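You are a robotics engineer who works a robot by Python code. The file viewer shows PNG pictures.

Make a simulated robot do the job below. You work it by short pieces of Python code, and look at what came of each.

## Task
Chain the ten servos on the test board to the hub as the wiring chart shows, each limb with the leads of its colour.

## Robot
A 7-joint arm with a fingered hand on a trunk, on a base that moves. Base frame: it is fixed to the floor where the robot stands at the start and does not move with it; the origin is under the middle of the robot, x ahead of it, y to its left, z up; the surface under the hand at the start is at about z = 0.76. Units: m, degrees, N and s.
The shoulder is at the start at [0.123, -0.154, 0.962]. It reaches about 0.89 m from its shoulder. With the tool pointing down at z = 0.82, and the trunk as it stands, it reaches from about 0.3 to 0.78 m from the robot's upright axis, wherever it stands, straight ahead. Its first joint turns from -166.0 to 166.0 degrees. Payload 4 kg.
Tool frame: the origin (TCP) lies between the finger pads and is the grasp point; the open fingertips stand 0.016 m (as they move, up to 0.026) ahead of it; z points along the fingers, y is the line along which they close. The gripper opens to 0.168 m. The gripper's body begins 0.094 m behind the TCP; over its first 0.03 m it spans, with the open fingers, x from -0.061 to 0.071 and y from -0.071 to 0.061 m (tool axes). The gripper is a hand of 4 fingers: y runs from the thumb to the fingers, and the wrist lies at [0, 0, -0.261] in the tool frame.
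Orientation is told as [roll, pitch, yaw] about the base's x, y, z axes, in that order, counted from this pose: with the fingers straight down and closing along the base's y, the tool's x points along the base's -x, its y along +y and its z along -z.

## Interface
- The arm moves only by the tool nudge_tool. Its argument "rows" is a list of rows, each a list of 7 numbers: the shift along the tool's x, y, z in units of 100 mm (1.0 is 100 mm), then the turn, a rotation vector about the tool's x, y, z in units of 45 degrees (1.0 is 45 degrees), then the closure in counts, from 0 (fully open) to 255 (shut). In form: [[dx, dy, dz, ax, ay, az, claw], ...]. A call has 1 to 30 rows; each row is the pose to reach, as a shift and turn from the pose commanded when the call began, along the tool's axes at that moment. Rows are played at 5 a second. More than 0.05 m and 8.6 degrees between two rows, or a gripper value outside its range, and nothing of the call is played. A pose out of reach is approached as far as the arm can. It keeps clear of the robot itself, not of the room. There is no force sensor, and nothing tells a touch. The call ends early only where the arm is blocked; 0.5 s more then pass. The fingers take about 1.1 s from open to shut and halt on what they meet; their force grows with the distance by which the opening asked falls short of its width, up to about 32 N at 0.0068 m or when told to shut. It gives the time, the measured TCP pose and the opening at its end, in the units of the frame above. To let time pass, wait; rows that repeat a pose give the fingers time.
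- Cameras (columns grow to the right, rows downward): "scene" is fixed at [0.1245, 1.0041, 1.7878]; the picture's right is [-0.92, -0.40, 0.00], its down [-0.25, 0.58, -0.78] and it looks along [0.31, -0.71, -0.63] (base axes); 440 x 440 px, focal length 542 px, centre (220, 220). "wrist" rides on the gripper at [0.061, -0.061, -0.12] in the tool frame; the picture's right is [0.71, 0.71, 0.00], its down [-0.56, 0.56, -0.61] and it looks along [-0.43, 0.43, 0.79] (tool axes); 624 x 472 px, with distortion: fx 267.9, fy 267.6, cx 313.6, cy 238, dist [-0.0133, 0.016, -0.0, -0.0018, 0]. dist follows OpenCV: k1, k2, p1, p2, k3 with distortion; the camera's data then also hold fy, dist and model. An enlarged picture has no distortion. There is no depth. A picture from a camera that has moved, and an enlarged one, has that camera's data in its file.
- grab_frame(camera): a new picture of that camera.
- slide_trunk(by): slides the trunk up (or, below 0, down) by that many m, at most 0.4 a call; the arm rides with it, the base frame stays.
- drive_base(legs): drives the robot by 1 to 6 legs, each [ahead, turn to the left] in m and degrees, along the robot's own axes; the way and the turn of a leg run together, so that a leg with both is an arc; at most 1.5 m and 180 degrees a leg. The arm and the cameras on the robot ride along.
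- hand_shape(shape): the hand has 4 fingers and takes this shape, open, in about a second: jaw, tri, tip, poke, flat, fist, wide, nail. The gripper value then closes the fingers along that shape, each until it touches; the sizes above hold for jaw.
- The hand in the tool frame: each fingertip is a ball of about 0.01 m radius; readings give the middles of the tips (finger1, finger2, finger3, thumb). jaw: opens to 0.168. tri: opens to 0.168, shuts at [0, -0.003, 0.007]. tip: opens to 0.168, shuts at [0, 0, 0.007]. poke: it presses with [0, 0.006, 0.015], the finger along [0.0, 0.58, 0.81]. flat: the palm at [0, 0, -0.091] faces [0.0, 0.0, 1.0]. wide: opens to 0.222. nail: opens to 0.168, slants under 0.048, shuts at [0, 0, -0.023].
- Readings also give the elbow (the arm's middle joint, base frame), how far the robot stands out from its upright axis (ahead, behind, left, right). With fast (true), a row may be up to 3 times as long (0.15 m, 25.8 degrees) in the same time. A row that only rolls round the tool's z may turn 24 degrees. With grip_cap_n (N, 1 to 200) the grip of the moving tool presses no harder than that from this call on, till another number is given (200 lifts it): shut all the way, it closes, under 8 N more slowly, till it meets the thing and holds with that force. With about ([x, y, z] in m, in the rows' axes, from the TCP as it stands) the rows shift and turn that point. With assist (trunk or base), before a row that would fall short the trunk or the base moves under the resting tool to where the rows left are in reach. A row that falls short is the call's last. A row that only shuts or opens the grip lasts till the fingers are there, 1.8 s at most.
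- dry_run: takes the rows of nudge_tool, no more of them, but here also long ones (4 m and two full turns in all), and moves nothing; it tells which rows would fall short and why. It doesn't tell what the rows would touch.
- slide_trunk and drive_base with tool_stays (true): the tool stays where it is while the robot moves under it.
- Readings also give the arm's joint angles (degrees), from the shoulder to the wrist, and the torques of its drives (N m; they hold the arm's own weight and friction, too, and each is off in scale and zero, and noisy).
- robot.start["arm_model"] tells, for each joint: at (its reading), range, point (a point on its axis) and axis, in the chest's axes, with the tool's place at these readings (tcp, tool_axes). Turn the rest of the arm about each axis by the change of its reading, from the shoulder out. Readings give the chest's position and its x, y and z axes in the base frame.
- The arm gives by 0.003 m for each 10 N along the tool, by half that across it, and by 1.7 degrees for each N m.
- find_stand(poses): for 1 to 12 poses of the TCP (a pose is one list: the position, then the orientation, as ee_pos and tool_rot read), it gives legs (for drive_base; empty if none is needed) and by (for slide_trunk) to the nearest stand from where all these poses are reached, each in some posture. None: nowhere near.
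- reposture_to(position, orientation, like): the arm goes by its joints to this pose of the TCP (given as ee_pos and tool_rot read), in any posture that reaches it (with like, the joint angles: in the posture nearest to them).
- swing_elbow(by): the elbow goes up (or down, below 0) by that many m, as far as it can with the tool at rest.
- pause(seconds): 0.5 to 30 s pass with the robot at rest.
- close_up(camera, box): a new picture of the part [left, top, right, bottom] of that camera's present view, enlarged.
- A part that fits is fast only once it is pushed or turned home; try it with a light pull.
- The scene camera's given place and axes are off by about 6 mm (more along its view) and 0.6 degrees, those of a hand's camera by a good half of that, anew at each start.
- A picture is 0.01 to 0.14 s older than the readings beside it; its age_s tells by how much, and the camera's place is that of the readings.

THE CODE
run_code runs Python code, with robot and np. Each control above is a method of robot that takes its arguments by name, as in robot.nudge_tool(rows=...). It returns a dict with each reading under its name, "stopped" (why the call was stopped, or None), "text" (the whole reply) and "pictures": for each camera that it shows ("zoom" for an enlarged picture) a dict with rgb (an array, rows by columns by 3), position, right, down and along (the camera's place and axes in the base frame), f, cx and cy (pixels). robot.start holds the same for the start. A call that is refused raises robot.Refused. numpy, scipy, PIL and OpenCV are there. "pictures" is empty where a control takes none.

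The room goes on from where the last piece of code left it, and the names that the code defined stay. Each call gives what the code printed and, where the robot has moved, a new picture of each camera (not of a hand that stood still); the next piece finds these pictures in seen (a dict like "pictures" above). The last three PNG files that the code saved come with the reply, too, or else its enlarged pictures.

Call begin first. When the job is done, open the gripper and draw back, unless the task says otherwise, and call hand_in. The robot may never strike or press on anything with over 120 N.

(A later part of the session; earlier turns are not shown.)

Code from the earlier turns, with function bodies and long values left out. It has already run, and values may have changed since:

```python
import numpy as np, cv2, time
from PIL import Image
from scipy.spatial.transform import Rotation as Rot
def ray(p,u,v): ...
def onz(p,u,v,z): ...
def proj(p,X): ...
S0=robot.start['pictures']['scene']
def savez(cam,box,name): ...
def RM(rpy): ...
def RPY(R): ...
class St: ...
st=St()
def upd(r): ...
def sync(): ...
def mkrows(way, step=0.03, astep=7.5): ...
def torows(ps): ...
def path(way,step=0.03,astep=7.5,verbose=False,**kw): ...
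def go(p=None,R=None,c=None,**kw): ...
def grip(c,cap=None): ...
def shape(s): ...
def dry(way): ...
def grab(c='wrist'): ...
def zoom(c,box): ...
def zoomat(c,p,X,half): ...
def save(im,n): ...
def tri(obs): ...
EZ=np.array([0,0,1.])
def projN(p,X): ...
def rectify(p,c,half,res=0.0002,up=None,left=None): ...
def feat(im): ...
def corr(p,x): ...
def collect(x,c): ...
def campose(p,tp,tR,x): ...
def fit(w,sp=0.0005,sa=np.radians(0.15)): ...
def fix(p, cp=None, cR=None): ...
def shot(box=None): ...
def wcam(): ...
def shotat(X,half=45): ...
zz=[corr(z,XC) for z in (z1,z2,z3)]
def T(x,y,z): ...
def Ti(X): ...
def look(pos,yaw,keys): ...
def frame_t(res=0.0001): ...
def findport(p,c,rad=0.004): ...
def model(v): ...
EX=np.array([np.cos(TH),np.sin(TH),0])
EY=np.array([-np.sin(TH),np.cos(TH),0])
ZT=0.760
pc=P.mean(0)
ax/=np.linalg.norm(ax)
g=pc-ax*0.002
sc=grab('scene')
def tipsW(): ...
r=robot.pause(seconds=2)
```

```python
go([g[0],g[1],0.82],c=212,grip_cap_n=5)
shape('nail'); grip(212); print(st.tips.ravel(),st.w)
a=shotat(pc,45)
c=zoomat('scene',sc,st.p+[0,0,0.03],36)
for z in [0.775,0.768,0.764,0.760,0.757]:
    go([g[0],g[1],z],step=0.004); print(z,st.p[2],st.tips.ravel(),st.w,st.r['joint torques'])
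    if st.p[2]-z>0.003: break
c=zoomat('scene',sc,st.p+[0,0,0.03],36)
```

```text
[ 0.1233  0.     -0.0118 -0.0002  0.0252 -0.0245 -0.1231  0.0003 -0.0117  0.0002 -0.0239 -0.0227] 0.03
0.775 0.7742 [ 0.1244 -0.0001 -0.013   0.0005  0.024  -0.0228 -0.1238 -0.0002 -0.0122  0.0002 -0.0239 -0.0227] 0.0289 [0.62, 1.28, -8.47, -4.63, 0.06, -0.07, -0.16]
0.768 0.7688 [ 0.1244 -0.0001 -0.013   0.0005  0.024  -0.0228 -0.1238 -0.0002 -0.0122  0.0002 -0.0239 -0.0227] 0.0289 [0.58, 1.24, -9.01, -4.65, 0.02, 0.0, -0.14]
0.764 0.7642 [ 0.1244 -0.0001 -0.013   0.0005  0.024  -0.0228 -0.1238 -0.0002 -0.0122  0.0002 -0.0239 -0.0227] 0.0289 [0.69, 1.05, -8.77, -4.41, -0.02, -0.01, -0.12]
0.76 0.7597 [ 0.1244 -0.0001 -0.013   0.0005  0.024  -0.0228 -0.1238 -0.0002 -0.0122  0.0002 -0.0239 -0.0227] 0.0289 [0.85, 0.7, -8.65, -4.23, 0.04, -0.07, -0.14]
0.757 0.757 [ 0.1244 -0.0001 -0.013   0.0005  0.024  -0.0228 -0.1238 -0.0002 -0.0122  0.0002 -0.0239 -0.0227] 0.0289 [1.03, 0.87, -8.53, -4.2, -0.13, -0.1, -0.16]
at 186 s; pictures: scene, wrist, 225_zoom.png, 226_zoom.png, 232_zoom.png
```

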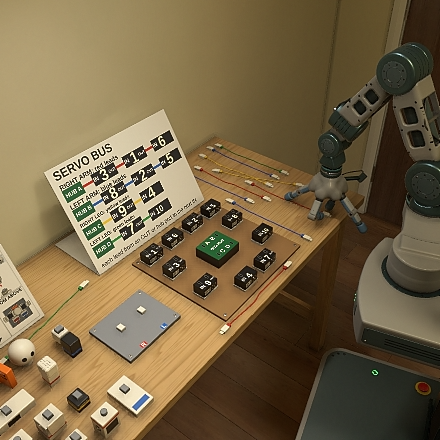

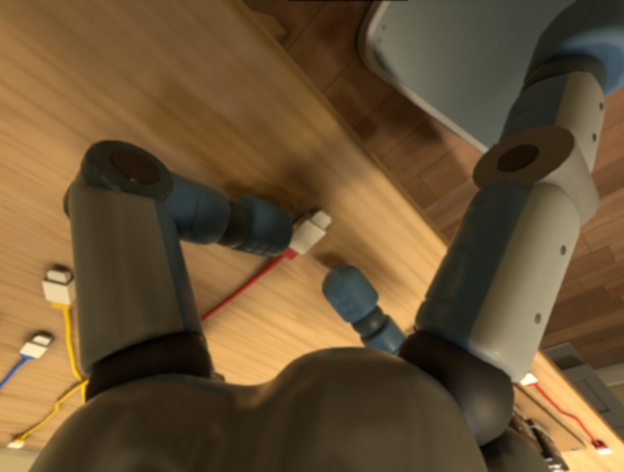

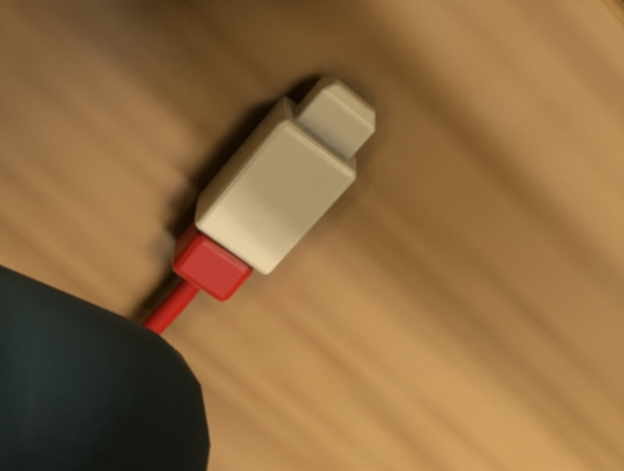

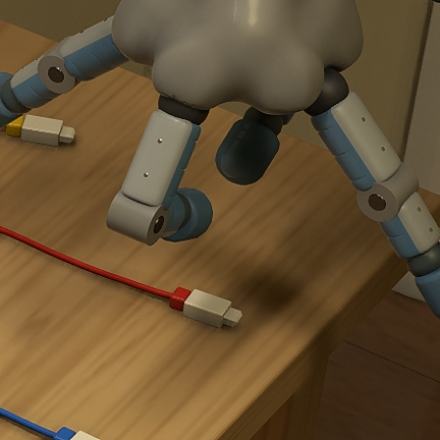

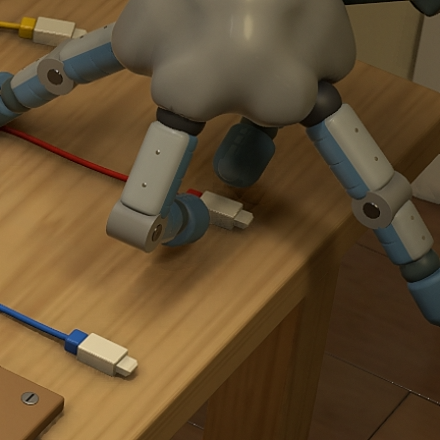

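```python
for z in [0.7555,0.754,0.752,0.750,0.748,0.7465,0.745]:
    go([g[0],g[1],z],step=0.004); print(z,st.p,RPY(st.R),st.tips.ravel(),st.w,st.r['joint torques'])
    if st.p[2]-z>0.003: break
c=zoomat('scene',sc,st.p+0.04*EX+[0,0,0.03],50)
```

```text
0.7555 [ 0.3335 -0.2682  0.7565] [  0.1  -0.3 -14.8] [ 0.1244 -0.0001 -0.013   0.0005  0.024  -0.0228 -0.1238 -0.0002 -0.0122  0.0002 -0.0239 -0.0227] 0.0289 [1.14, 0.65, -8.26, -4.06, -0.01, -0.11, -0.13]
0.754 [ 0.3339 -0.2678  0.7557] [  0.1  -0.6 -14.8] [ 0.1244 -0.0001 -0.013   0.0005  0.024  -0.0228 -0.1252  0.0003 -0.013   0.0002 -0.0239 -0.0227] 0.0289 [1.14, 0.35, -8.18, -3.96, -0.05, -0.13, -0.15]
0.752 [ 0.3342 -0.2676  0.7557] [  0.1  -1.  -14.9] [ 0.1244 -0.0001 -0.013   0.0005  0.024  -0.0228 -0.1252  0.0003 -0.013   0.0002 -0.0239 -0.0227] 0.0289 [0.73, -0.05, -8.28, -4.15, -0.2, -0.1, -0.14]
at 187 s; pictures: scene, wrist, 237_zoom.png
```

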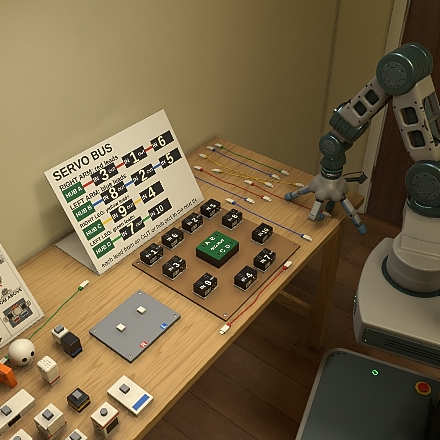

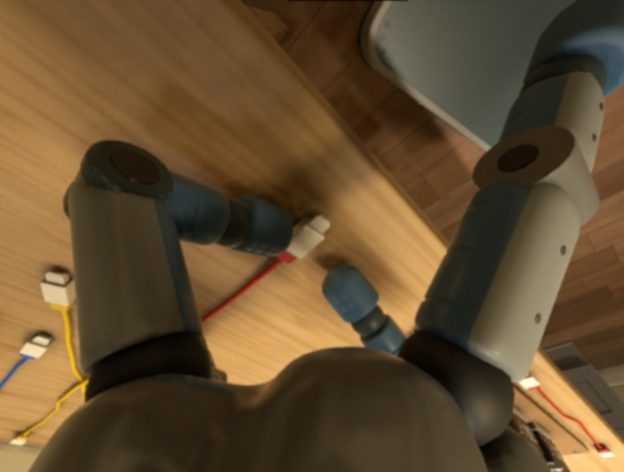

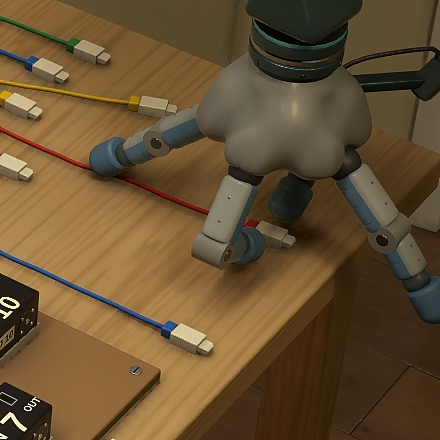

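```python
go([g[0],g[1],0.83],step=0.02)
shape('tip')
go([0.27,-0.41,0.83],RM([0,0,30]),0,verbose=True); upd(robot.pause(seconds=0.5))
w=shot(); k1=shotat([0.255,-0.42,0.76],70)
go([0.27,-0.41,0.83],RM([0,0,-60]),0,verbose=True); upd(robot.pause(seconds=0.5))
w2=shot(); k2=shotat([0.255,-0.42,0.76],70)
Image.fromarray(np.hstack([w['rgb'],k1['rgb'],k2['rgb']])).save('a.png')
sc=grab('scene'); c=zoom('scene',[300,150,400,250]); save(c,'b.png')
```

```text
at [ 0.2689 -0.4115  0.8307] [ 0.1  0.  30.1] err [-1.1 -1.5  0.7] 0.14 w 0.1682 q [102.6, -57.1, 20.9, 115.3, -0.1, 43.9, -165.6]
at [ 0.2692 -0.4099  0.8296] [  0.1   0.2 -60.3] err [-0.8  0.1 -0.4] 0.37 w 0.1682 q [94.0, -45.9, 17.4, 120.7, -0.1, 42.1, -77.6]
Traceback (most recent call last):
  File "code22", line 8, in <module>
    Image.fromarray(np.hstack([w['rgb'],k1['rgb'],k2['rgb']])).save('a.png')
                    ~~~~~~~~~^^^^^^^^^^^^^^^^^^^^^^^^^^^^^^^^
ValueError: all the input array dimensions except for the concatenation axis must match exactly, but along dimension 0, the array at index 0 has size 472 and the array at index 1 has size 471
at 195 s; pictures: scene, wrist, 244_zoom.png, 248_zoom.png
```

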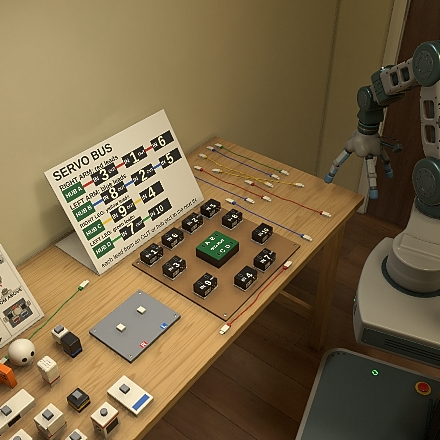

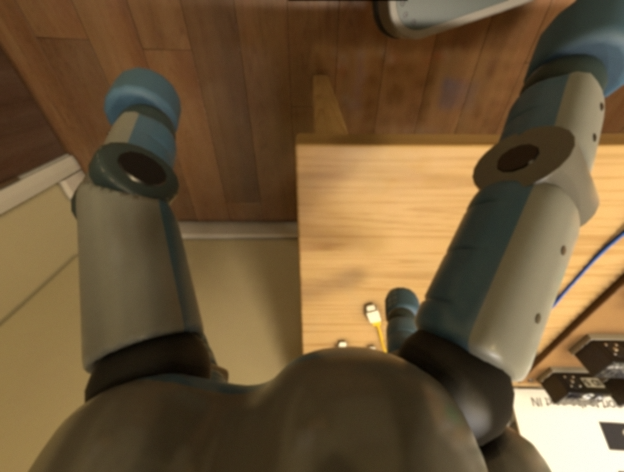

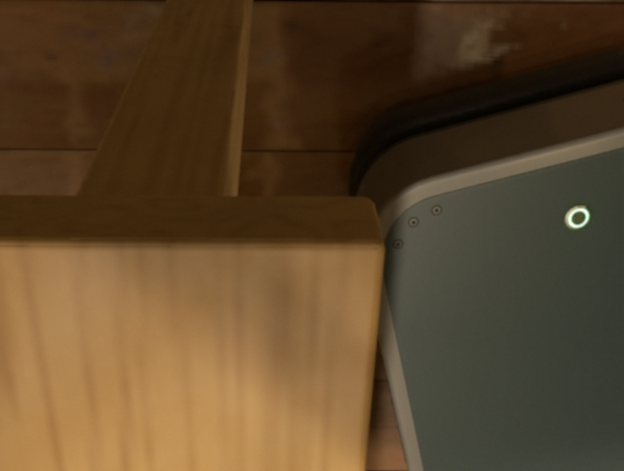

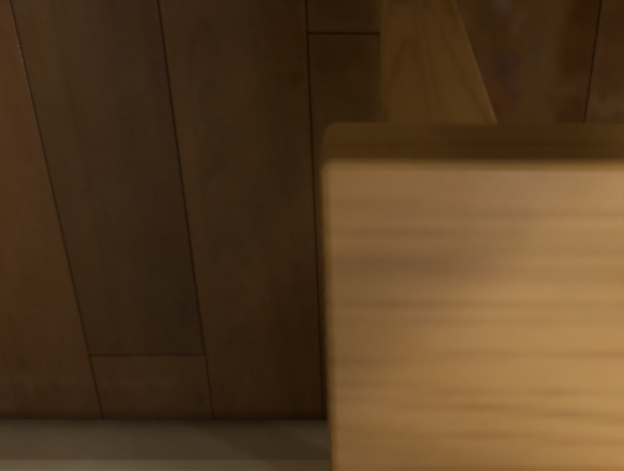

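```python
print(Ti(onz(k1,384,260,0.7585)),Ti(onz(k1,364,460,0.7585)),Ti(onz(k2,323,180,0.7585)),Ti(onz(k2,329,400,0.7585)), 'wall',Ti(onz(w2,75,165,0)),Ti(onz(w2,0,195,0)))
from scipy.ndimage import map_coordinates
DIM=dict(bl=10.,bw=6.,bt=4.,nl=7.,nw=4.5,nt=2.3,ch=1.5,cw=1.0,ol=8.,ow=4.5,ot=3.5)
def plugedges(D=None):
    D=D or DIM; E=[]
    def fr(a0,w0,t0,a1,w1,t1,cap0,cap1,wt):
        sg=[(1,1),(-1,1),(-1,-1),(1,-1)]
        A=[np.array([a0,s*w0,t*t0]) for s,t in sg]; B=[np.array([a1,s*w1,t*t1]) for s,t in sg]
        ns=[]
        for i in range(4):
            n=np.cross(A[(i+1)%4]-A[i],B[i]-A[i]); n/=np.linalg.norm(n)
            if n[1:]@(A[i]+A[(i+1)%4])[1:]<0:n=-n
            ns.append(n)
        for i in range(4):
            E.append((A[i],B[i],ns[i-1],ns[i],wt))
            if cap0: E.append((A[i],A[(i+1)%4],ns[i],np.array([-1.,0,0]),wt))
            if cap1: E.append((B[i],B[(i+1)%4],ns[i],np.array([1.,0,0]),wt))
    fr(-D['bl'],D['bw'],D['bt'],D['bl'],D['bw'],D['bt'],1,1,1)
    e=D['bl']+D['nl']
    fr(D['bl'],D['nw'],D['nt'],e-D['ch'],D['nw'],D['nt'],0,0,1.5)
    fr(e-D['ch'],D['nw'],D['nt'],e,D['nw']-D['cw'],D['nt']-D['cw'],0,1,1.5)
    fr(-D['bl']-D['ol'],D['ow'],D['ot'],-D['bl'],D['ow'],D['ot'],1,0,0.7)
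    return E
def boxes(D=None):
    D=D or DIM
    return [((-D['bl'],-D['bw'],-D['bt']),(D['bl'],D['bw'],D['bt'])),((D['bl'],-D['nw'],-D['nt']),(D['bl']+D['nl']-D['ch'],D['nw'],D['nt'])),((-D['bl']-D['ol'],-D['ow'],-D['ot']),(-D['bl'],D['ow'],D['ot']))]
def segdist(P,cam,A,B):
    S=A+np.linspace(0,1,12)[:,None]*(B-A); d=cam-P; L=np.linalg.norm(d,axis=1); d=d/L[:,None]
    v=S[None]-P[:,None]; t=np.clip((v*d[:,None]).sum(2),0,None)
    return np.linalg.norm(v-t[...,None]*d[:,None],axis=2).min(1)
def fingers():
    out=[]
    for t in st.tips:
        rad=np.r_[t[:2]/max(1e-6,np.linalg.norm(t[:2])),0]; base=rad*0.045+[0,0,-0.094]
        d=t-base; L=np.linalg.norm(d); h=np.sqrt(max(0,0.0635**2-(L/2)**2)); n=np.array([rad[0]*d[2],rad[1]*d[2],-(d@rad)])/L
        kn=(t+base)/2+n*h
        out+= [(st.p+st.R@t,st.p+st.R@kn,0.0115),(st.p+st.R@kn,st.p+st.R@base,0.012)]
    return out
def vispts(p,c,R,D=None):
    cam=R.T@(p['position']-c)*1000; P=[];Tn=[];W=[]
    for A,B,n1,n2,wt in plugedges(D):
        v=cam-A; v=v/np.linalg.norm(v); f1,f2=n1@v>0.03,n2@v>0.03
        if not(f1 or f2): continue
        L=np.linalg.norm(B-A); n=max(2,int(L/0.6))
        for t in (np.arange(n)+0.5)/n: P.append(A+t*(B-A)); Tn.append((B-A)/L); W.append(wt*(0.6 if f1 and f2 else 1))
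    P=np.array(P);Tn=np.array(Tn);W=np.array(W); ok=np.ones(len(P),bool); d=cam-P
    for lo,hi in boxes(D):
        t0=(np.array(lo)+0.1-P)/d; t1=(np.array(hi)-0.1-P)/d
        tn=np.minimum(t0,t1).max(1); tf=np.maximum(t0,t1).min(1); ok&=~((tn<tf)&(tf>0))
    for A,B,r in p.get('occ',[]): ok&=segdist(c+P@R.T/1000,p['position'],A,B)>r
    return P[ok]/1000,Tn[ok],W[ok]
def grads(p,sig):
    im=np.sqrt(p['rgb'].astype(np.float32)+8)*8; im=cv2.GaussianBlur(im,(0,0),sig)
    gx=cv2.Sobel(im,cv2.CV_32F,1,0)/8*sig; gy=cv2.Sobel(im,cv2.CV_32F,0,1)/8*sig
    return np.dstack([(gx*gx).sum(2),(gx*gy).sum(2),(gy*gy).sum(2)])
def escore(p,G,vp,cs,Rs):
    P,Tn,W=vp; X=cs[:,None]+np.einsum('nij,kj->nki',Rs,P); uv=projN(p,X); t=projN(p,X+np.einsum('nij,kj->nki',Rs,Tn)*0.0005)-uv
    t/=np.linalg.norm(t,axis=2,keepdims=True)+1e-9; uv=(uv-0.5).astype(np.float32)
    g=cv2.remap(G,uv[...,0],uv[...,1],cv2.INTER_LINEAR)
    nn=g[...,0]*t[...,1]**2-2*g[...,1]*t[...,0]*t[...,1]+g[...,2]*t[...,0]**2; tt=g[...,0]+g[...,2]-nn
    a=np.sqrt(np.maximum(nn,0)); b=np.sqrt(np.maximum(tt,0))
    return (np.sqrt(np.maximum(a-b,0)+0.3)-np.sqrt(0.3))@W, W.sum()
rng=np.random.default_rng(0)
def fitplug(ps,c,R,sp,sa,Bp=None,Ba=None,stages=(1.0,0.5,0.25,0.14),n=1200,D=None,piv=None,lam=0.01):
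    # sp (mm) along columns of Bp, sa (deg) about columns of Ba
    Bp=np.eye(3) if Bp is None else Bp; Ba=R if Ba is None else Ba; piv=np.zeros(3) if piv is None else piv
    s0=np.r_[np.array(sp)/1000,np.radians(sa)]+1e-9; mu=np.zeros(6); Cv=np.diag(s0**2)
    def pose(x):
        Rs=Rot.from_rotvec(x[:,3:]@Ba.T).as_matrix()@R; return c+R@piv-Rs@piv+x[:,:3]@Bp.T,Rs
    for sg in stages:
        Gs=[grads(p,max(0.8,sg*0.001*p['f']/np.linalg.norm(p['position']-c))) for p in ps]
        for it in range(4):
            c1,R1=pose(mu[None]); vps=[vispts(p,c1[0],R1[0],D) for p in ps] if it%2==0 else vps
            x=rng.multivariate_normal(mu,Cv,n); cs,Rs=pose(x); e=[escore(p,G,vp,cs,Rs) for p,G,vp in zip(ps,Gs,vps) if len(vp[0])>3]
            sc_=sum(a for a,b in e)/sum(b for a,b in e); tot=sc_-lam*((x/s0)**2).sum(1)
            k=np.argsort(-tot)[:n//20]; Cv=0.75*np.cov(x[k].T)*1.5+0.12*Cv+np.diag(np.minimum(s0*0.3,np.r_[[sg*1e-4]*3,[sg*0.01]*3])**2); mu=x[k[:n//50]].mean(0)
    c1,R1=pose(mu[None]); return c1[0],R1[0],sc_[k[0]],np.r_[mu[:3]*1000,np.degrees(mu[3:])]
def draw(p,c,R,col=(0,255,255),im=None):
    im=p['rgb'].copy() if im is None else im
    P,_,_=vispts(p,c,R)
    if len(P):
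        for u,v in projN(p,c+P@R.T): cv2.circle(im,(int(u*8-4),int(v*8-4)),6,col,-1,cv2.LINE_AA,3)
    return im
def tile(ims,name='a.png',h=None,cols=3):
    ims=[i['rgb'] if isinstance(i,dict) else i for i in ims]; h=h or max(i.shape[0] for i in ims)
    ims=[cv2.resize(i,(int(i.shape[1]*h/i.shape[0]),h),interpolation=cv2.INTER_AREA) for i in ims]
    rows=[np.hstack(ims[i:i+cols]) for i in range(0,len(ims),cols)]; W=max(r.shape[1] for r in rows)
    Image.fromarray(np.vstack([np.pad(r,((0,0),(0,W-r.shape[1]),(0,0))) for r in rows])).save(name)
def flatR(a):
    a=np.array(a,float); a/=np.linalg.norm(a); w=np.cross(EZ,a); w/=np.linalg.norm(w); return np.stack([a,w,np.cross(a,w)],1)
t0=time.time(); ims=[]
for z in zz:
    c,R,s_,x=fitplug([z],np.r_[pc[:2]+[0.002,-0.002],0.764],flatR(ax),[3,3,0],[0,0,8]); print(c,x,s_,time.time()-t0); ims.append(draw(z,c,R))
tile(ims)
```

```text
[-0.1953 -0.49    0.7585] [-0.1948 -0.4328  0.7585] [-0.1903 -0.4939  0.7585] [-0.1335 -0.4942  0.7585] wall [ 0.143  -1.3564  0.    ] [ 0.2724 -1.7068  0.    ]
[ 0.3326 -0.2656  0.764 ] [-2.106   2.427   0.     -0.      0.     -0.2794] 1.8767501744065103 5.324132680892944
[ 0.3318 -0.266   0.764 ] [-2.8608  2.0293  0.     -0.      0.      0.02  ] 1.7264766113564718 10.100106477737427
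[ 0.3336 -0.2663  0.764 ] [-1.0618  1.7412  0.      0.      0.     -0.6949] 1.860829512664609 13.687453269958496
at 195 s; pictures: a.png
```

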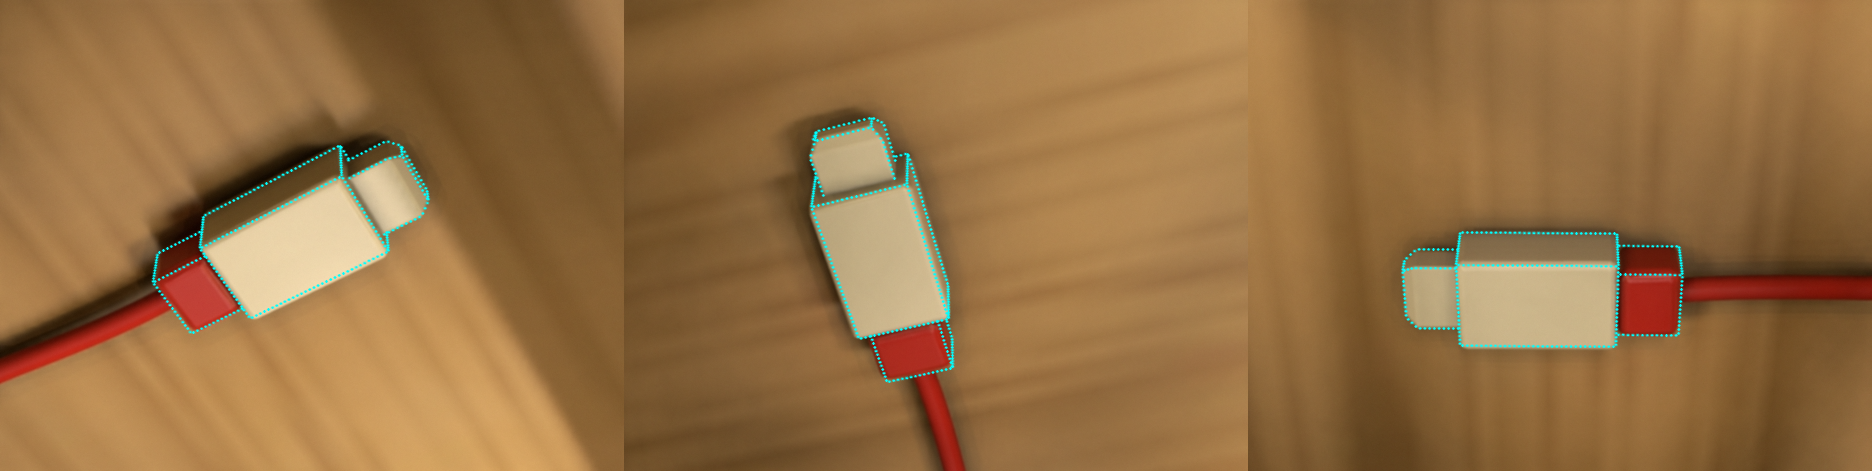

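```python
_shot=shot
def shot(box=None):
    p=_shot(box); p['occ']=fingers(); return p
CORNER=T(-0.195,-0.494,ZT); DG=-(EX+EY)/np.sqrt(2)
def toolR(xdir,tilt=0):
    # tool x along xdir (horizontal); tilt>0 lowers the +x side
    x=np.array([xdir[0],xdir[1],0.]); x/=np.linalg.norm(x); z=-EZ; y=np.cross(z,x)
    return np.stack([x,y,z],1)@Rot.from_rotvec([0,-np.radians(tilt),0]).as_matrix()
PIN=np.array([0,0,0.0065])
def tcp(pinch,R): return np.array(pinch)-R@PIN
def still(t=0.5): upd(robot.pause(seconds=t))
R=toolR(ax); path([([0.33,-0.27,0.83],R,205),([0.332,-0.27,0.795],R,205)]); still()
a=shotat(pc,50); c,Rp,s_,x=fitplug([a],np.r_[0.332,-0.271,0.764],flatR(ax),[5,5,0],[0,0,10],stages=(1.5,0.7,0.3,0.15)); print(c,x,s_)
ims=[draw(a,c,Rp)]
assert s_>1.2
R=toolR(Rp[:,0]); g=c-0.002*Rp[:,0]
path([([g[0],g[1],0.785],R,215),([g[0],g[1],0.7768],R,215,0.004)])
grip(255,cap=4); print(st.w)
R2=toolR(DG); tg=CORNER-0.003*DG
path([([g[0],g[1],0.783],R,255,0.004),([tg[0],tg[1],0.783],R2,255),([tg[0],tg[1],0.7775],R2,255,0.003)],verbose=True); print(st.w)
a=shotat(CORNER,50); ims.append(a)
ims.append(zoomat('scene',sc,CORNER,36)); tile(ims)
```

```text
[ 0.3301 -0.2713  0.764 ] [-1.9466 -0.254   0.     -0.     -0.      5.4335] 1.8298081100479047
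0.0043
at [ 0.242  -0.4121  0.777 ] [-0.4  0.1 29.4] err [-0.7301 -0.7489 -0.5   ] 0.45 w 0.009 q [104.5, -56.3, 27.1, 120.4, 0.2, 32.2, -167.6]
0.009
at 203 s; pictures: scene, wrist, a.png
```

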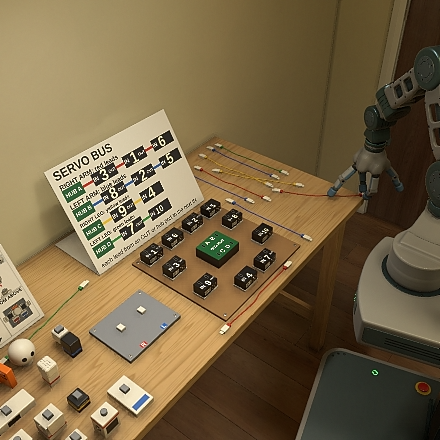

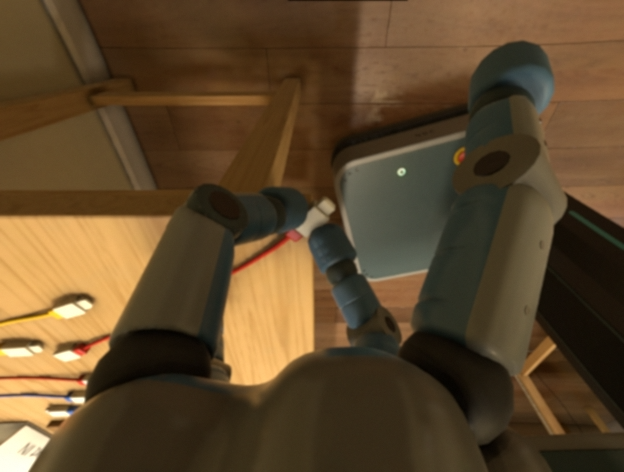

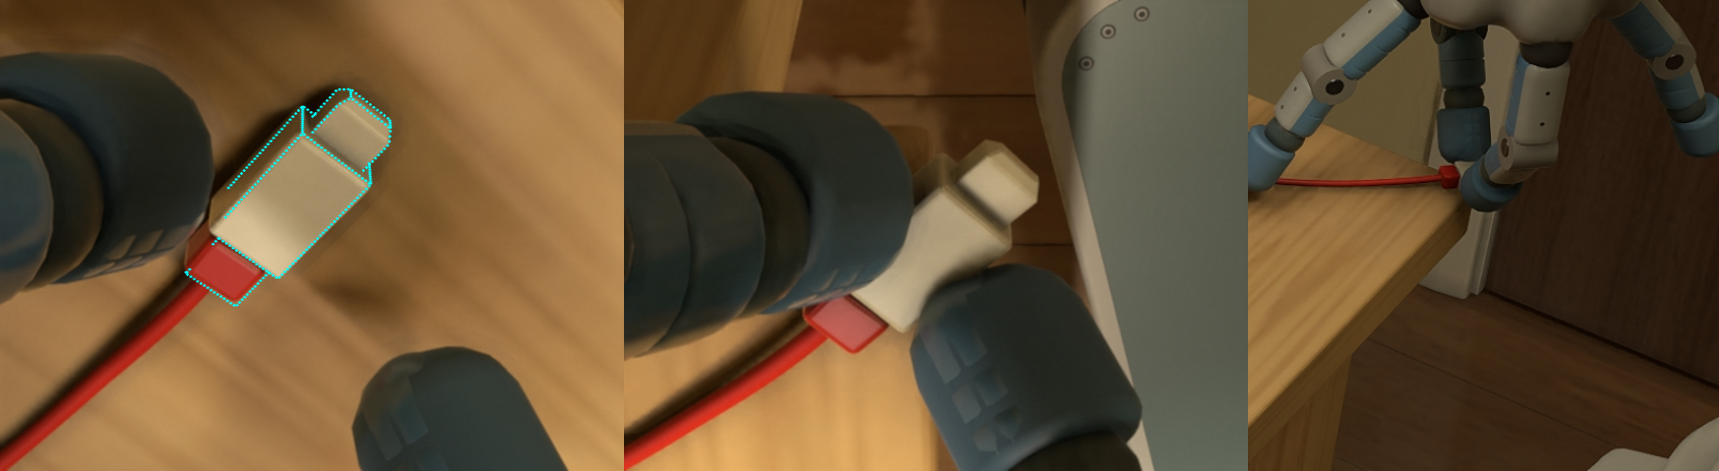

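```python
grip(218); still(); print(st.w,st.tips.ravel())
a=shotat(CORNER,45)
c,Rp,s_,x=fitplug([a],CORNER+[0,0,0.004]-0.001*DG,flatR(DG),[3,3,0.5],[3,5,6]); print(c,x,s_, (c-CORNER)@DG,(c-CORNER)@np.cross(EZ,DG))
tile([draw(a,c,Rp),zoomat('scene',sc,CORNER,36)])
```

```text
0.0249 [ 0.1238 -0.0001 -0.0124 -0.0001  0.0216  0.0076 -0.1241  0.     -0.0133  0.0002 -0.021   0.0061]
[ 0.2413 -0.4135  0.7643] [ 0.2928 -1.1362  0.2984 -2.0928 -1.8491 -0.7691] 2.0947947171554318 -0.0006935744011128059 0.0011325924199977286
at 204 s; pictures: scene, wrist, a.png
```

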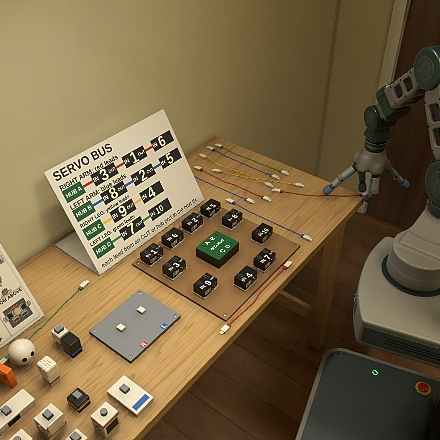

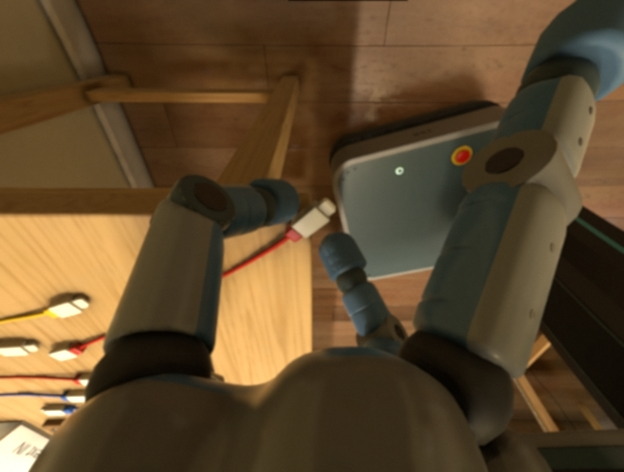

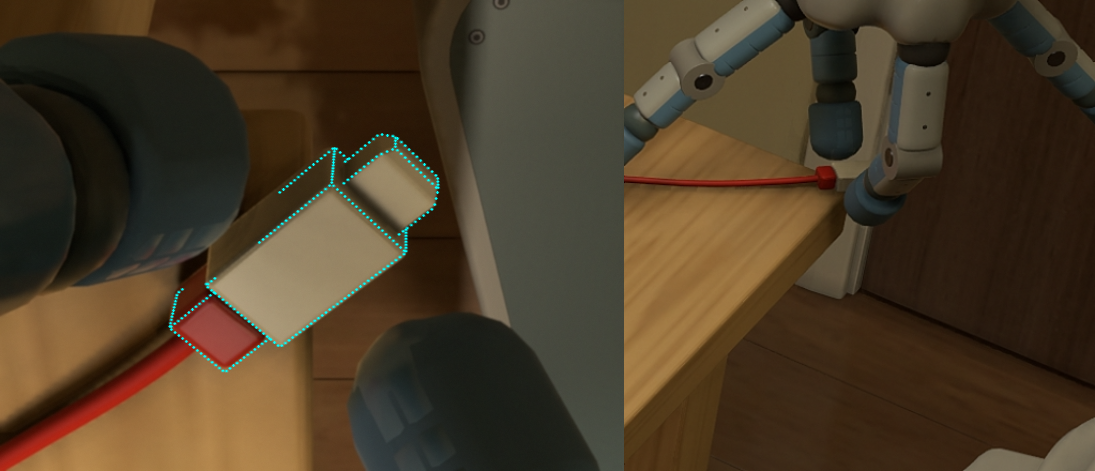

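```python
g=c-0.002*Rp[:,0]; R=toolR(Rp[:,0])
go([g[0],g[1],0.7755],R,218,step=0.003); grip(255,cap=3); still(0.6); print(st.w)
LD=np.cross(EZ,DG)
go(st.cp+0.0035*DG-0.001*LD+[0,0,0.0003]); grip(218); still()
a=shotat(CORNER,45)
c,Rp,s_,x=fitplug([a],CORNER+[0,0,0.004]+0.003*DG,flatR(DG),[2,2,0.5],[3,5,6]); print(c,x,s_, (c-CORNER)@DG,(c-CORNER)@LD)
ims=[draw(a,c,Rp)]
R=toolR(Rp[:,0],10); pin=c-0.0028*Rp[:,0]-[0,0,0.0005]
go(tcp(pin,R),R,218,step=0.003,astep=4,verbose=True); grip(255,cap=4); still(1.5); print(st.w,st.tips.ravel())
def inhand(c,Rp):
    m=st.tips[[1,3]].mean(0); cp_=0.5*(st.p+st.cp) if np.linalg.norm(st.p-st.cp)<0.002 else st.p
    pin=cp_+st.R@m; A=st.R.T@Rp
    return dict(pinch_in_plug=np.round(Rp.T@(pin-c)*1000,1),ang=round(np.degrees(np.arctan2(A[2,0],A[0,0])),1),yaxis_in_plug=np.round(np.degrees(A[1,[0,2]]),1),world_down=round(np.degrees(np.arcsin(-Rp[2,0])),1))
a=shotat(CORNER,45)
c,Rp,s_,x=fitplug([a],c,Rp,[1.5,1.5,1],[5,5,5]); print(c,x,s_,inhand(c,Rp))
ims+=[draw(a,c,Rp),zoomat('scene',sc,CORNER,36)]; tile(ims)
```

```text
0.0075
[ 0.2385 -0.4145  0.7644] [ 0.9486 -0.15    0.3758 -0.479  -1.2986 -1.6475] 1.952453809918024 0.0022491488378000093 0.0005988256355439318
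at [ 0.2386 -0.4143  0.7694] [-0.1 -9.6 27.9] err [-1.3369 -0.6191 -0.8133] 0.42 w 0.0252 q [109.1, -51.8, 29.8, 119.4, -11.0, 29.5, -169.7]
0.0086 [ 0.1134 -0.0008 -0.0052 -0.0001  0.0152  0.007  -0.1074  0.0005 -0.0002  0.0005 -0.0126  0.0075]
[ 0.2368 -0.4142  0.7652] [-1.6594  0.2345  0.816  -0.6586 -0.5389  0.7251] 1.854123571363423 {'pinch_in_plug': array([-2.1, -0.4, -2.9]), 'ang': np.float64(-11.4), 'yaxis_in_plug': array([-0.9, -1.2]), 'world_down': np.float64(-1.8)}
at 213 s; pictures: scene, wrist, a.png
```

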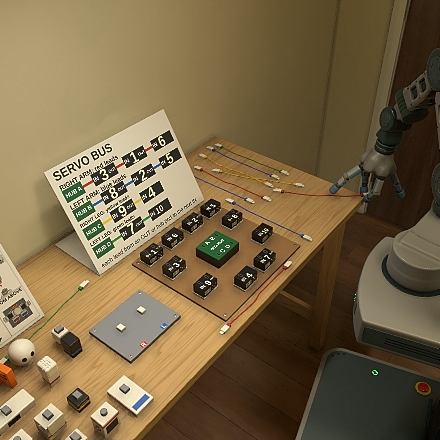

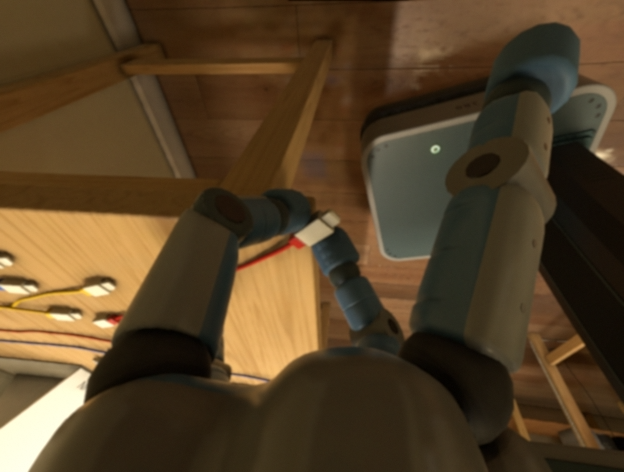

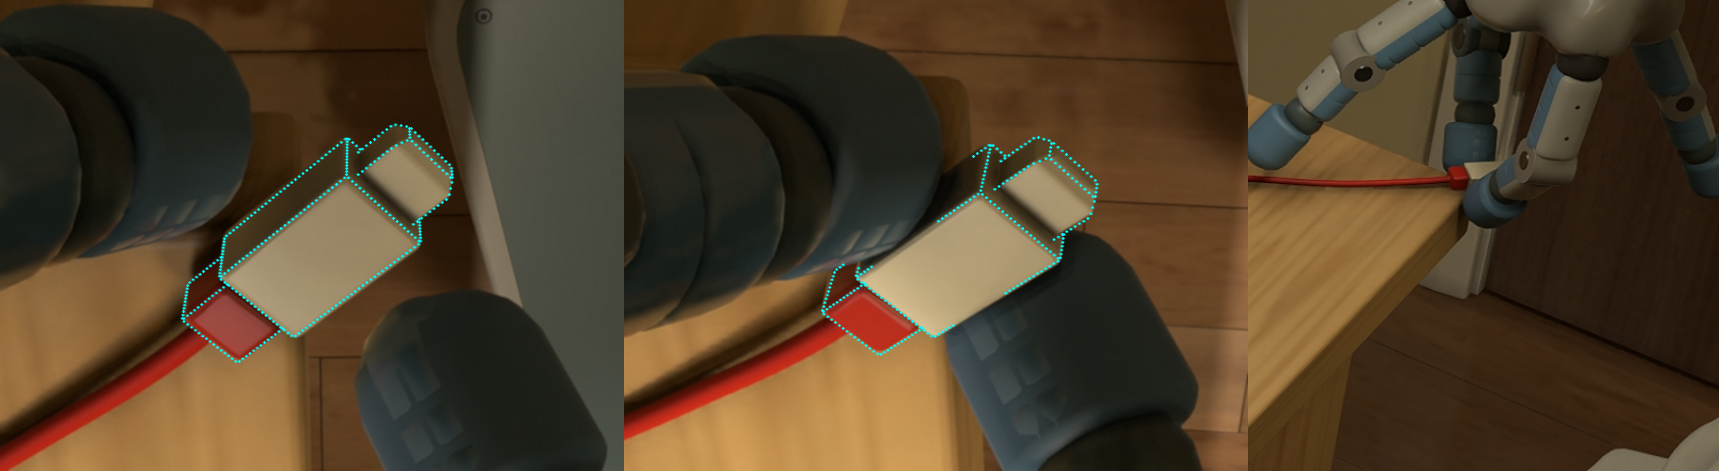

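```python
def rollpose(th,L=0.012,h=0.002,tilt=13,lat=0.0):
    t=np.radians(th); a=np.cos(t)*DG-np.sin(t)*EZ; tt=np.sin(t)*DG+np.cos(t)*EZ
    R=toolR(DG2,tilt); return tcp(CORNER+L*a+h*tt+lat*LD,R),R
DG2=Rot.from_rotvec([0,0,np.radians(-2)]).apply(DG)
def dirR(th,d=None):
    d=DG if d is None else d; t=np.radians(th); a=np.cos(t)*d-np.sin(t)*EZ; w=np.cross(EZ,d); return np.stack([a,w,np.cross(a,w)],1)
def held(ang,pip=(-2.1,0,-1.5),sp=(2,0.7,2),sa=(3,14,3),half=40,extra=[]):
    pin=st.p+st.R@st.tips[[1,3]].mean(0); t=np.radians(ang)
    a=st.R@[np.cos(t),0,np.sin(t)]; w=-st.R[:,1]; R0=np.stack([a,w,np.cross(a,w)],1); c0=pin-R0@np.array(pip)/1000
    p=shotat(c0+0.004*a,half)
    c,Rp,s_,x=fitplug([p]+extra,c0,R0,sp,sa,Bp=R0,piv=np.array(pip)/1000,stages=(1.2,0.6,0.3,0.14))
    d=inhand(c,Rp); print('fit',round(s_,2),d,'w',st.w); return p,c,Rp,d
p,R=rollpose(0); go(p+[0,0,0.002],R,255,astep=3,step=0.004)
path([(*rollpose(th),255) for th in (0,7,15,22,30)],verbose=True); still()
p,c,Rp,d=held(15); ims=[draw(p,c,Rp),zoomat('scene',sc,CORNER,36)]; tile(ims)
```

```text
at [ 0.2282 -0.4199  0.761 ] [  0.2 -12.6  27.7] err [-0.7189 -0.7649 -1.0655] 0.47 w 0.008 q [111.1, -49.4, 32.2, 118.3, -14.4, 28.8, -172.3]
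fit 1.27 {'pinch_in_plug': array([-1.5, -0.4, -1.6]), 'ang': np.float64(-31.1), 'yaxis_in_plug': array([-5.9, -3.3]), 'world_down': np.float64(-18.4)} w 0.008
at 216 s; pictures: scene, wrist, a.png
```

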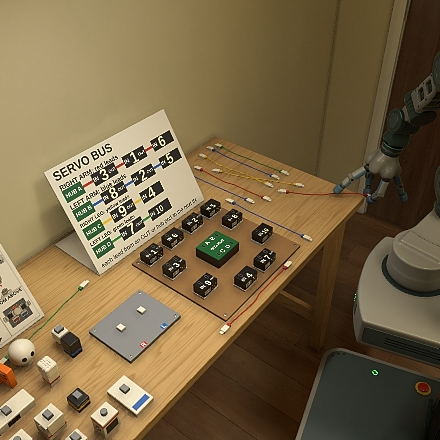

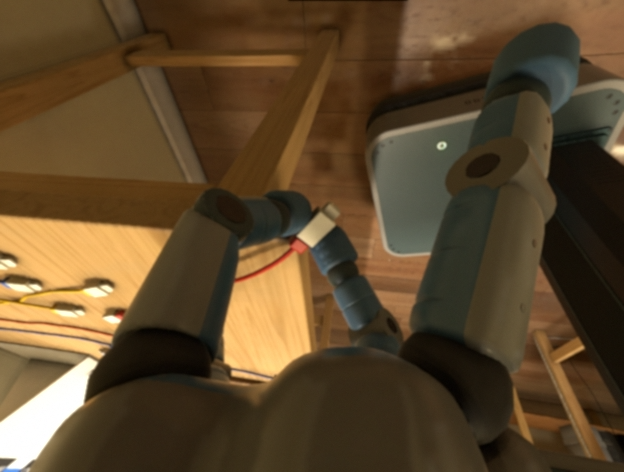

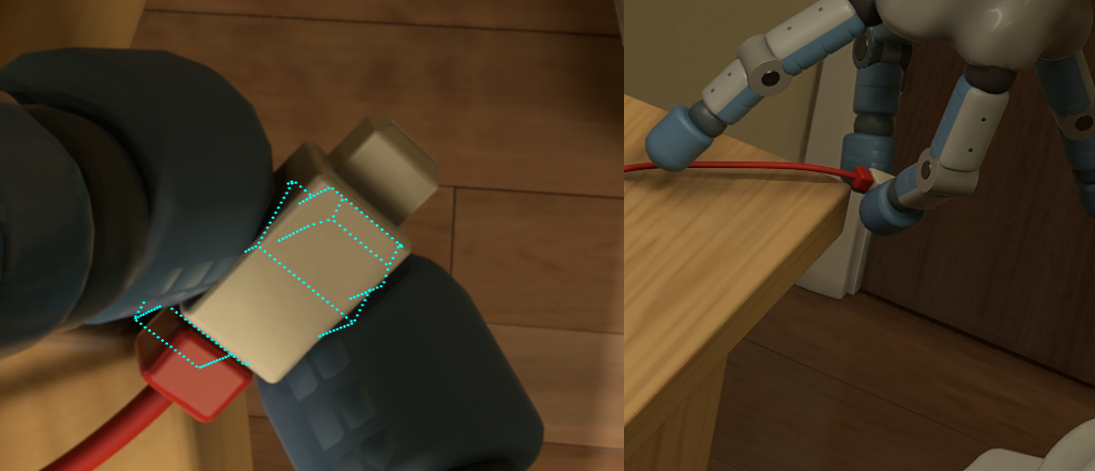

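```python
def facepts(p,c,R,D=None):
    cam=R.T@(p['position']-c)*1000; P=[];W=[];K=[]
    bx=boxes(D); bx[1]=(bx[1][0],(bx[1][1][0]+1.0,)+bx[1][1][1:])
    for bi,(lo,hi) in enumerate(bx):
        lo=np.array(lo);hi=np.array(hi)
        for k in range(3):
            for sgn,val in((-1,lo[k]),(1,hi[k])):
                v=cam-(lo+hi)/2; cs=sgn*v[k]/np.linalg.norm(v)
                if cs<0.03: continue
                i,j=[q for q in range(3) if q!=k]; ni=max(2,int((hi[i]-lo[i])/1.4)); nj=max(2,int((hi[j]-lo[j])/1.4))
                for a in (np.arange(ni)+.5)/ni:
                    for b in (np.arange(nj)+.5)/nj:
                        q=np.zeros(3); q[k]=val; q[i]=lo[i]+a*(hi[i]-lo[i]); q[j]=lo[j]+b*(hi[j]-lo[j]); P.append(q); W.append(cs*(hi[i]-lo[i])*(hi[j]-lo[j])/ni/nj); K.append(bi==2)
    P=np.array(P);W=np.array(W);K=np.array(K); ok=np.ones(len(P),bool); d=cam-P
    for lo,hi in bx:
        t0=(np.array(lo)+0.05-P)/d; t1=(np.array(hi)-0.05-P)/d
        tn=np.minimum(t0,t1).max(1); tf=np.maximum(t0,t1).min(1); ok&=~((tn<tf)&(tf>0))
    for A,B,r in p.get('occ',[]): ok&=segdist(c+P@R.T/1000,p['position'],A,B)>r-0.001
    return P[ok]/1000,W[ok],K[ok]
def colmaps(p,col,sig):
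    im=cv2.GaussianBlur(p['rgb'].astype(np.float32),(0,0),1.0)+2; R_,G_,B_=im[...,0],im[...,1],im[...,2]
    g=G_/R_; b=B_/R_; sm=lambda x:np.clip(x,-1,1)
    br=np.clip((R_-110)/130,0,1)
    cream=np.minimum.reduce([sm((g-0.745-0.085*br)/0.05),sm((b-0.40-0.19*br)/0.07),sm((1.02-g)/0.04),sm((R_-38)/20)])
    if col=='red': k=sm((0.52-g)/0.1)
    elif col=='blue': k=sm((B_/G_-1.3)/0.15)
    elif col=='green': k=np.minimum(sm((g-1.25)/0.15),sm((G_/B_-1.2)/0.15))
    else: k=np.minimum(sm((0.27-b)/0.08),sm((g-0.62)/0.06))
    return cv2.GaussianBlur(np.dstack([cream,k]).astype(np.float32),(0,0),sig)
def cscore(p,M,fp,cs,Rs):
    P,W,K=fp; uv=(projN(p,cs[:,None]+np.einsum('nij,kj->nki',Rs,P,optimize=True))-0.5).astype(np.float32)
    g=cv2.remap(M,uv[...,0],uv[...,1],cv2.INTER_LINEAR); return np.where(K,g[...,1],g[...,0])@W,W.sum()
st.col='red'
def fitplug(ps,c,R,sp,sa,Bp=None,Ba=None,stages=(1.0,0.5,0.25,0.14),n=700,D=None,piv=None,lam=0.015,wc=(2.0,1.5,0.8,0.4)):
    Bp=np.eye(3) if Bp is None else Bp; Ba=R if Ba is None else Ba; piv=np.zeros(3) if piv is None else piv
    s0=np.r_[np.array(sp)/1000,np.radians(sa)]+1e-9; mu=np.zeros(6); Cv=np.diag(s0**2)
    def pose(x):
        Rs=Rot.from_rotvec(x[:,3:]@Ba.T).as_matrix()@R; return c+R@piv-Rs@piv+x[:,:3]@Bp.T,Rs
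    for si,sg in enumerate(stages):
        sigs=[max(0.8,sg*0.001*p['f']/np.linalg.norm(p['position']-c)) for p in ps]
        Gs=[grads(p,s) for p,s in zip(ps,sigs)]; Ms=[colmaps(p,st.col,s*0.7) for p,s in zip(ps,sigs)]
        for it in range(4):
            if it%2==0:
                c1,R1=pose(mu[None]); vps=[vispts(p,c1[0],R1[0],D) for p in ps]; fps=[facepts(p,c1[0],R1[0],D) for p in ps]
            x=rng.multivariate_normal(mu,Cv,n*(3 if si==0 and it==0 else 1)); cs,Rs=pose(x)
            e=[escore(p,G,vp,cs,Rs) for p,G,vp in zip(ps,Gs,vps) if len(vp[0])>3]; f=[cscore(p,M,fp,cs,Rs) for p,M,fp in zip(ps,Ms,fps) if len(fp[0])>3]
            sc_=sum(a for a,b in e)/sum(b for a,b in e); cc=sum(a for a,b in f)/sum(b for a,b in f); tot=sc_+wc[si]*cc-lam*((x/s0)**2).sum(1)
            k=np.argsort(-tot)[:n//15]; Cv=1.1*np.cov(x[k].T)+0.12*Cv+np.diag(np.minimum(s0*0.3,np.r_[[sg*1e-4]*3,[sg*0.01]*3])**2); mu=x[k[:n//40]].mean(0)
    c1,R1=pose(mu[None]); st.cc=cc[k[0]]; return c1[0],R1[0],sc_[k[0]],np.r_[mu[:3]*1000,np.degrees(mu[3:])]
p,c,Rp,d=held(15); print(st.cc)
M=colmaps(p,'red',1)
tile([draw(p,c,Rp),np.dstack([(M[...,1]+1)*127,(M[...,0]+1)*127,(M[...,0]+1)*127]).astype(np.uint8)])
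```

```text
fit 1.57 {'pinch_in_plug': array([-2.2,  0.7, -0.7]), 'ang': np.float64(12.0), 'yaxis_in_plug': array([-0.5, -0.2]), 'world_down': np.float64(24.6)} w 0.008
0.7914580504878401
at 216 s; pictures: a.png
```

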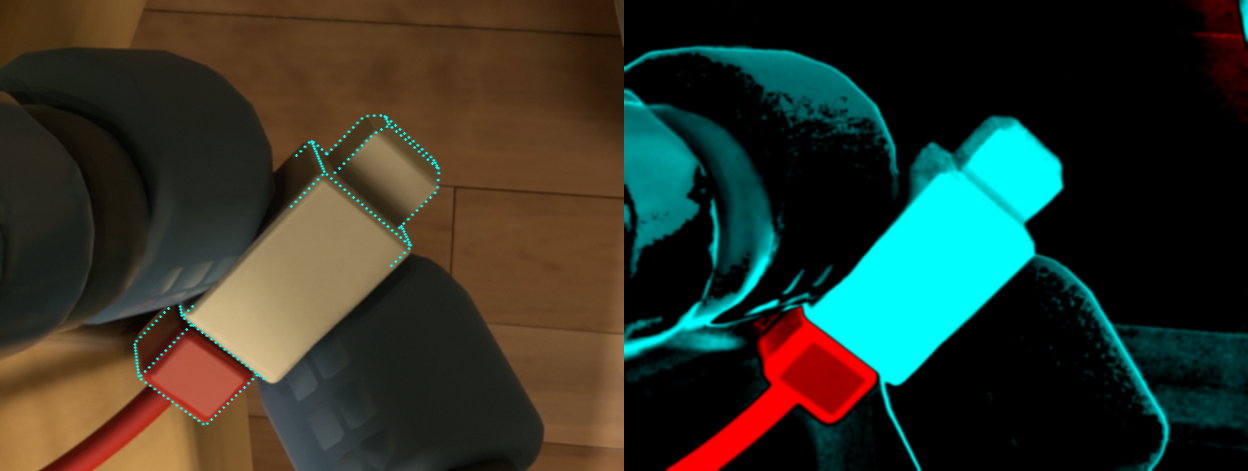

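```python
def segdist(P,cam,A,B):
    S=A+np.linspace(0,1,12)[:,None]*(B-A); d=cam-P; L=np.linalg.norm(d,axis=1); d=d/L[:,None]
    v=S[None]-P[:,None]; t=(v*d[:,None]).sum(2)
    return np.where(t>0,np.linalg.norm(v-t[...,None]*d[:,None],axis=2),1).min(1)
path([(*rollpose(th),255) for th in (37,45,52,60)],verbose=True); still()
p,c,Rp,d=held(42); ims=[draw(p,c,Rp)]; print(tipsW()[2])
assert abs(d['ang']-42)<12
path([(*rollpose(th),255) for th in (67,75,82,90)],verbose=True); still()
p,c,Rp,d=held(72); ims+=[draw(p,c,Rp),zoomat('scene',sc,CORNER,40)]; tile(ims); print(tipsW()[2])
```

```text
at [ 0.2312 -0.4171  0.7582] [  0.2 -12.6  27.7] err [-0.9018  0.2277  1.2589] 0.47 w 0.008 q [110.7, -49.6, 32.9, 118.4, -14.3, 27.9, -172.1]
fit 1.58 {'pinch_in_plug': array([-3.5,  0.7, -1.3]), 'ang': np.float64(37.8), 'yaxis_in_plug': array([-0.1,  1.1]), 'world_down': np.float64(50.4)} w 0.008
[ 0.3236 -0.3681  0.7819]
at [ 0.2371 -0.415   0.7541] [  0.1 -13.1  27.7] err [ 0.0137 -0.5027 -0.2334] 0.19 w 0.008 q [110.4, -49.7, 33.5, 118.5, -14.7, 27.0, -171.7]
fit 1.4 {'pinch_in_plug': array([-2.9, -0.2, -4.2]), 'ang': np.float64(70.1), 'yaxis_in_plug': array([ 2.5, -1.2]), 'world_down': np.float64(82.7)} w 0.008
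[ 0.3293 -0.366   0.7787]
at 220 s; pictures: scene, wrist, a.png
```

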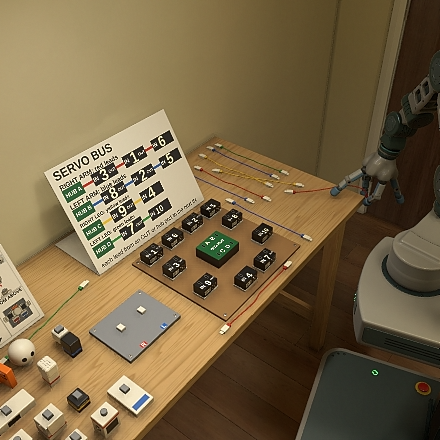

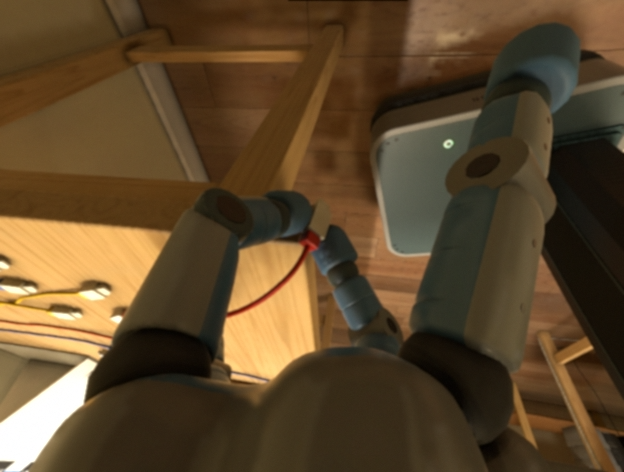

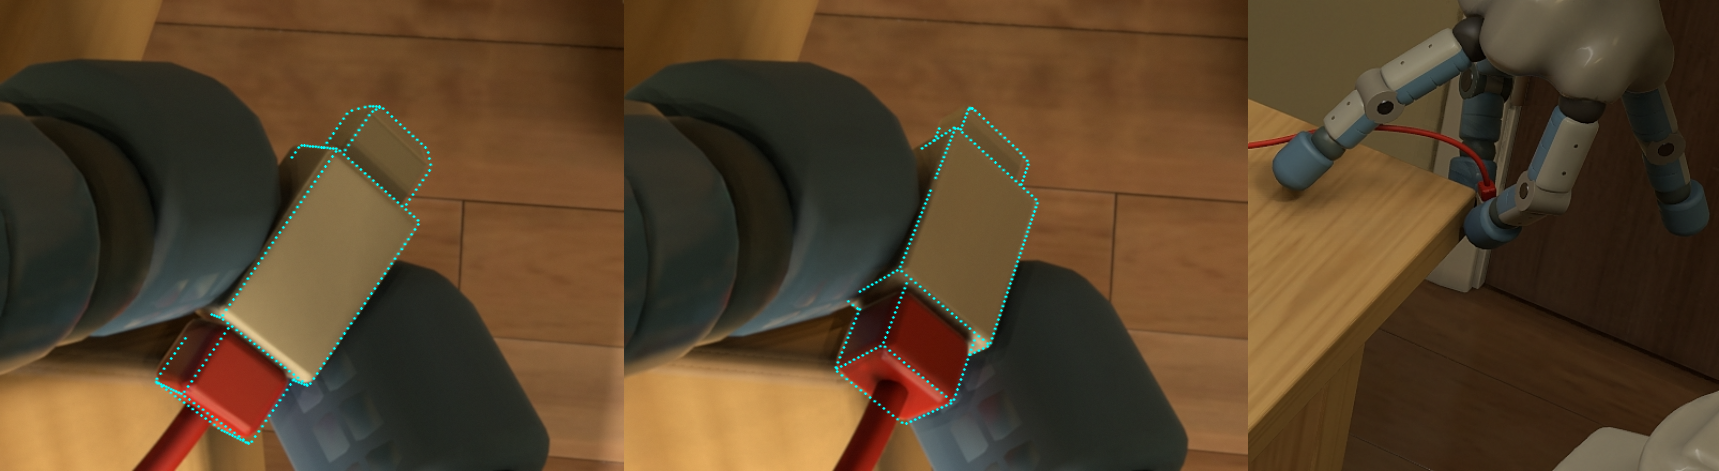

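```python
# chart geometry
b1=onz(S0,100,275,ZT); b2=onz(S0,204,201,ZT); print(Ti(b1),Ti(b2))
for (u,v),b in (((44,173),b1),((163,109),b2)):
    o,d=ray(S0,u,v); t=((b-o)@EY)/(d@EY); print(Ti(o+t*d))
R=toolR(DG2,0)
path([(st.cp+0.006*DG,None,255),(st.cp+0.006*DG+[0,0,0.04],None,255,0.015),(T(-0.12,-0.42,0.90),R,255),(T(-0.07,-0.38,1.03),R,255)],verbose=True); still(1.0)
p,c,Rp,d=held(70,pip=(-3,0,-3)); 
sc=grab('scene')
tile([draw(p,c,Rp),zoomat('scene',sc,st.p-[0,0,0.1]-0.03*DG,80)])
```

```text
[0.2135 0.2371 0.76  ] [ 0.2079 -0.188   0.76  ]
[0.3678 0.2371 1.0227]
[ 0.3603 -0.188   1.0297]
at [ 0.3923 -0.3368  1.0328] [ 0.1  0.  27.5] err [ 1.3803 -0.6542  2.8   ] 0.13 w 0.0084 q [82.1, -52.9, 6.4, 91.7, -0.1, 81.9, -146.6]
fit 1.92 {'pinch_in_plug': array([-4.7,  0.6, -2. ]), 'ang': np.float64(57.1), 'yaxis_in_plug': array([0.1, 0.8]), 'world_down': np.float64(57.1)} w 0.0084
at 227 s; pictures: scene, wrist, a.png
```

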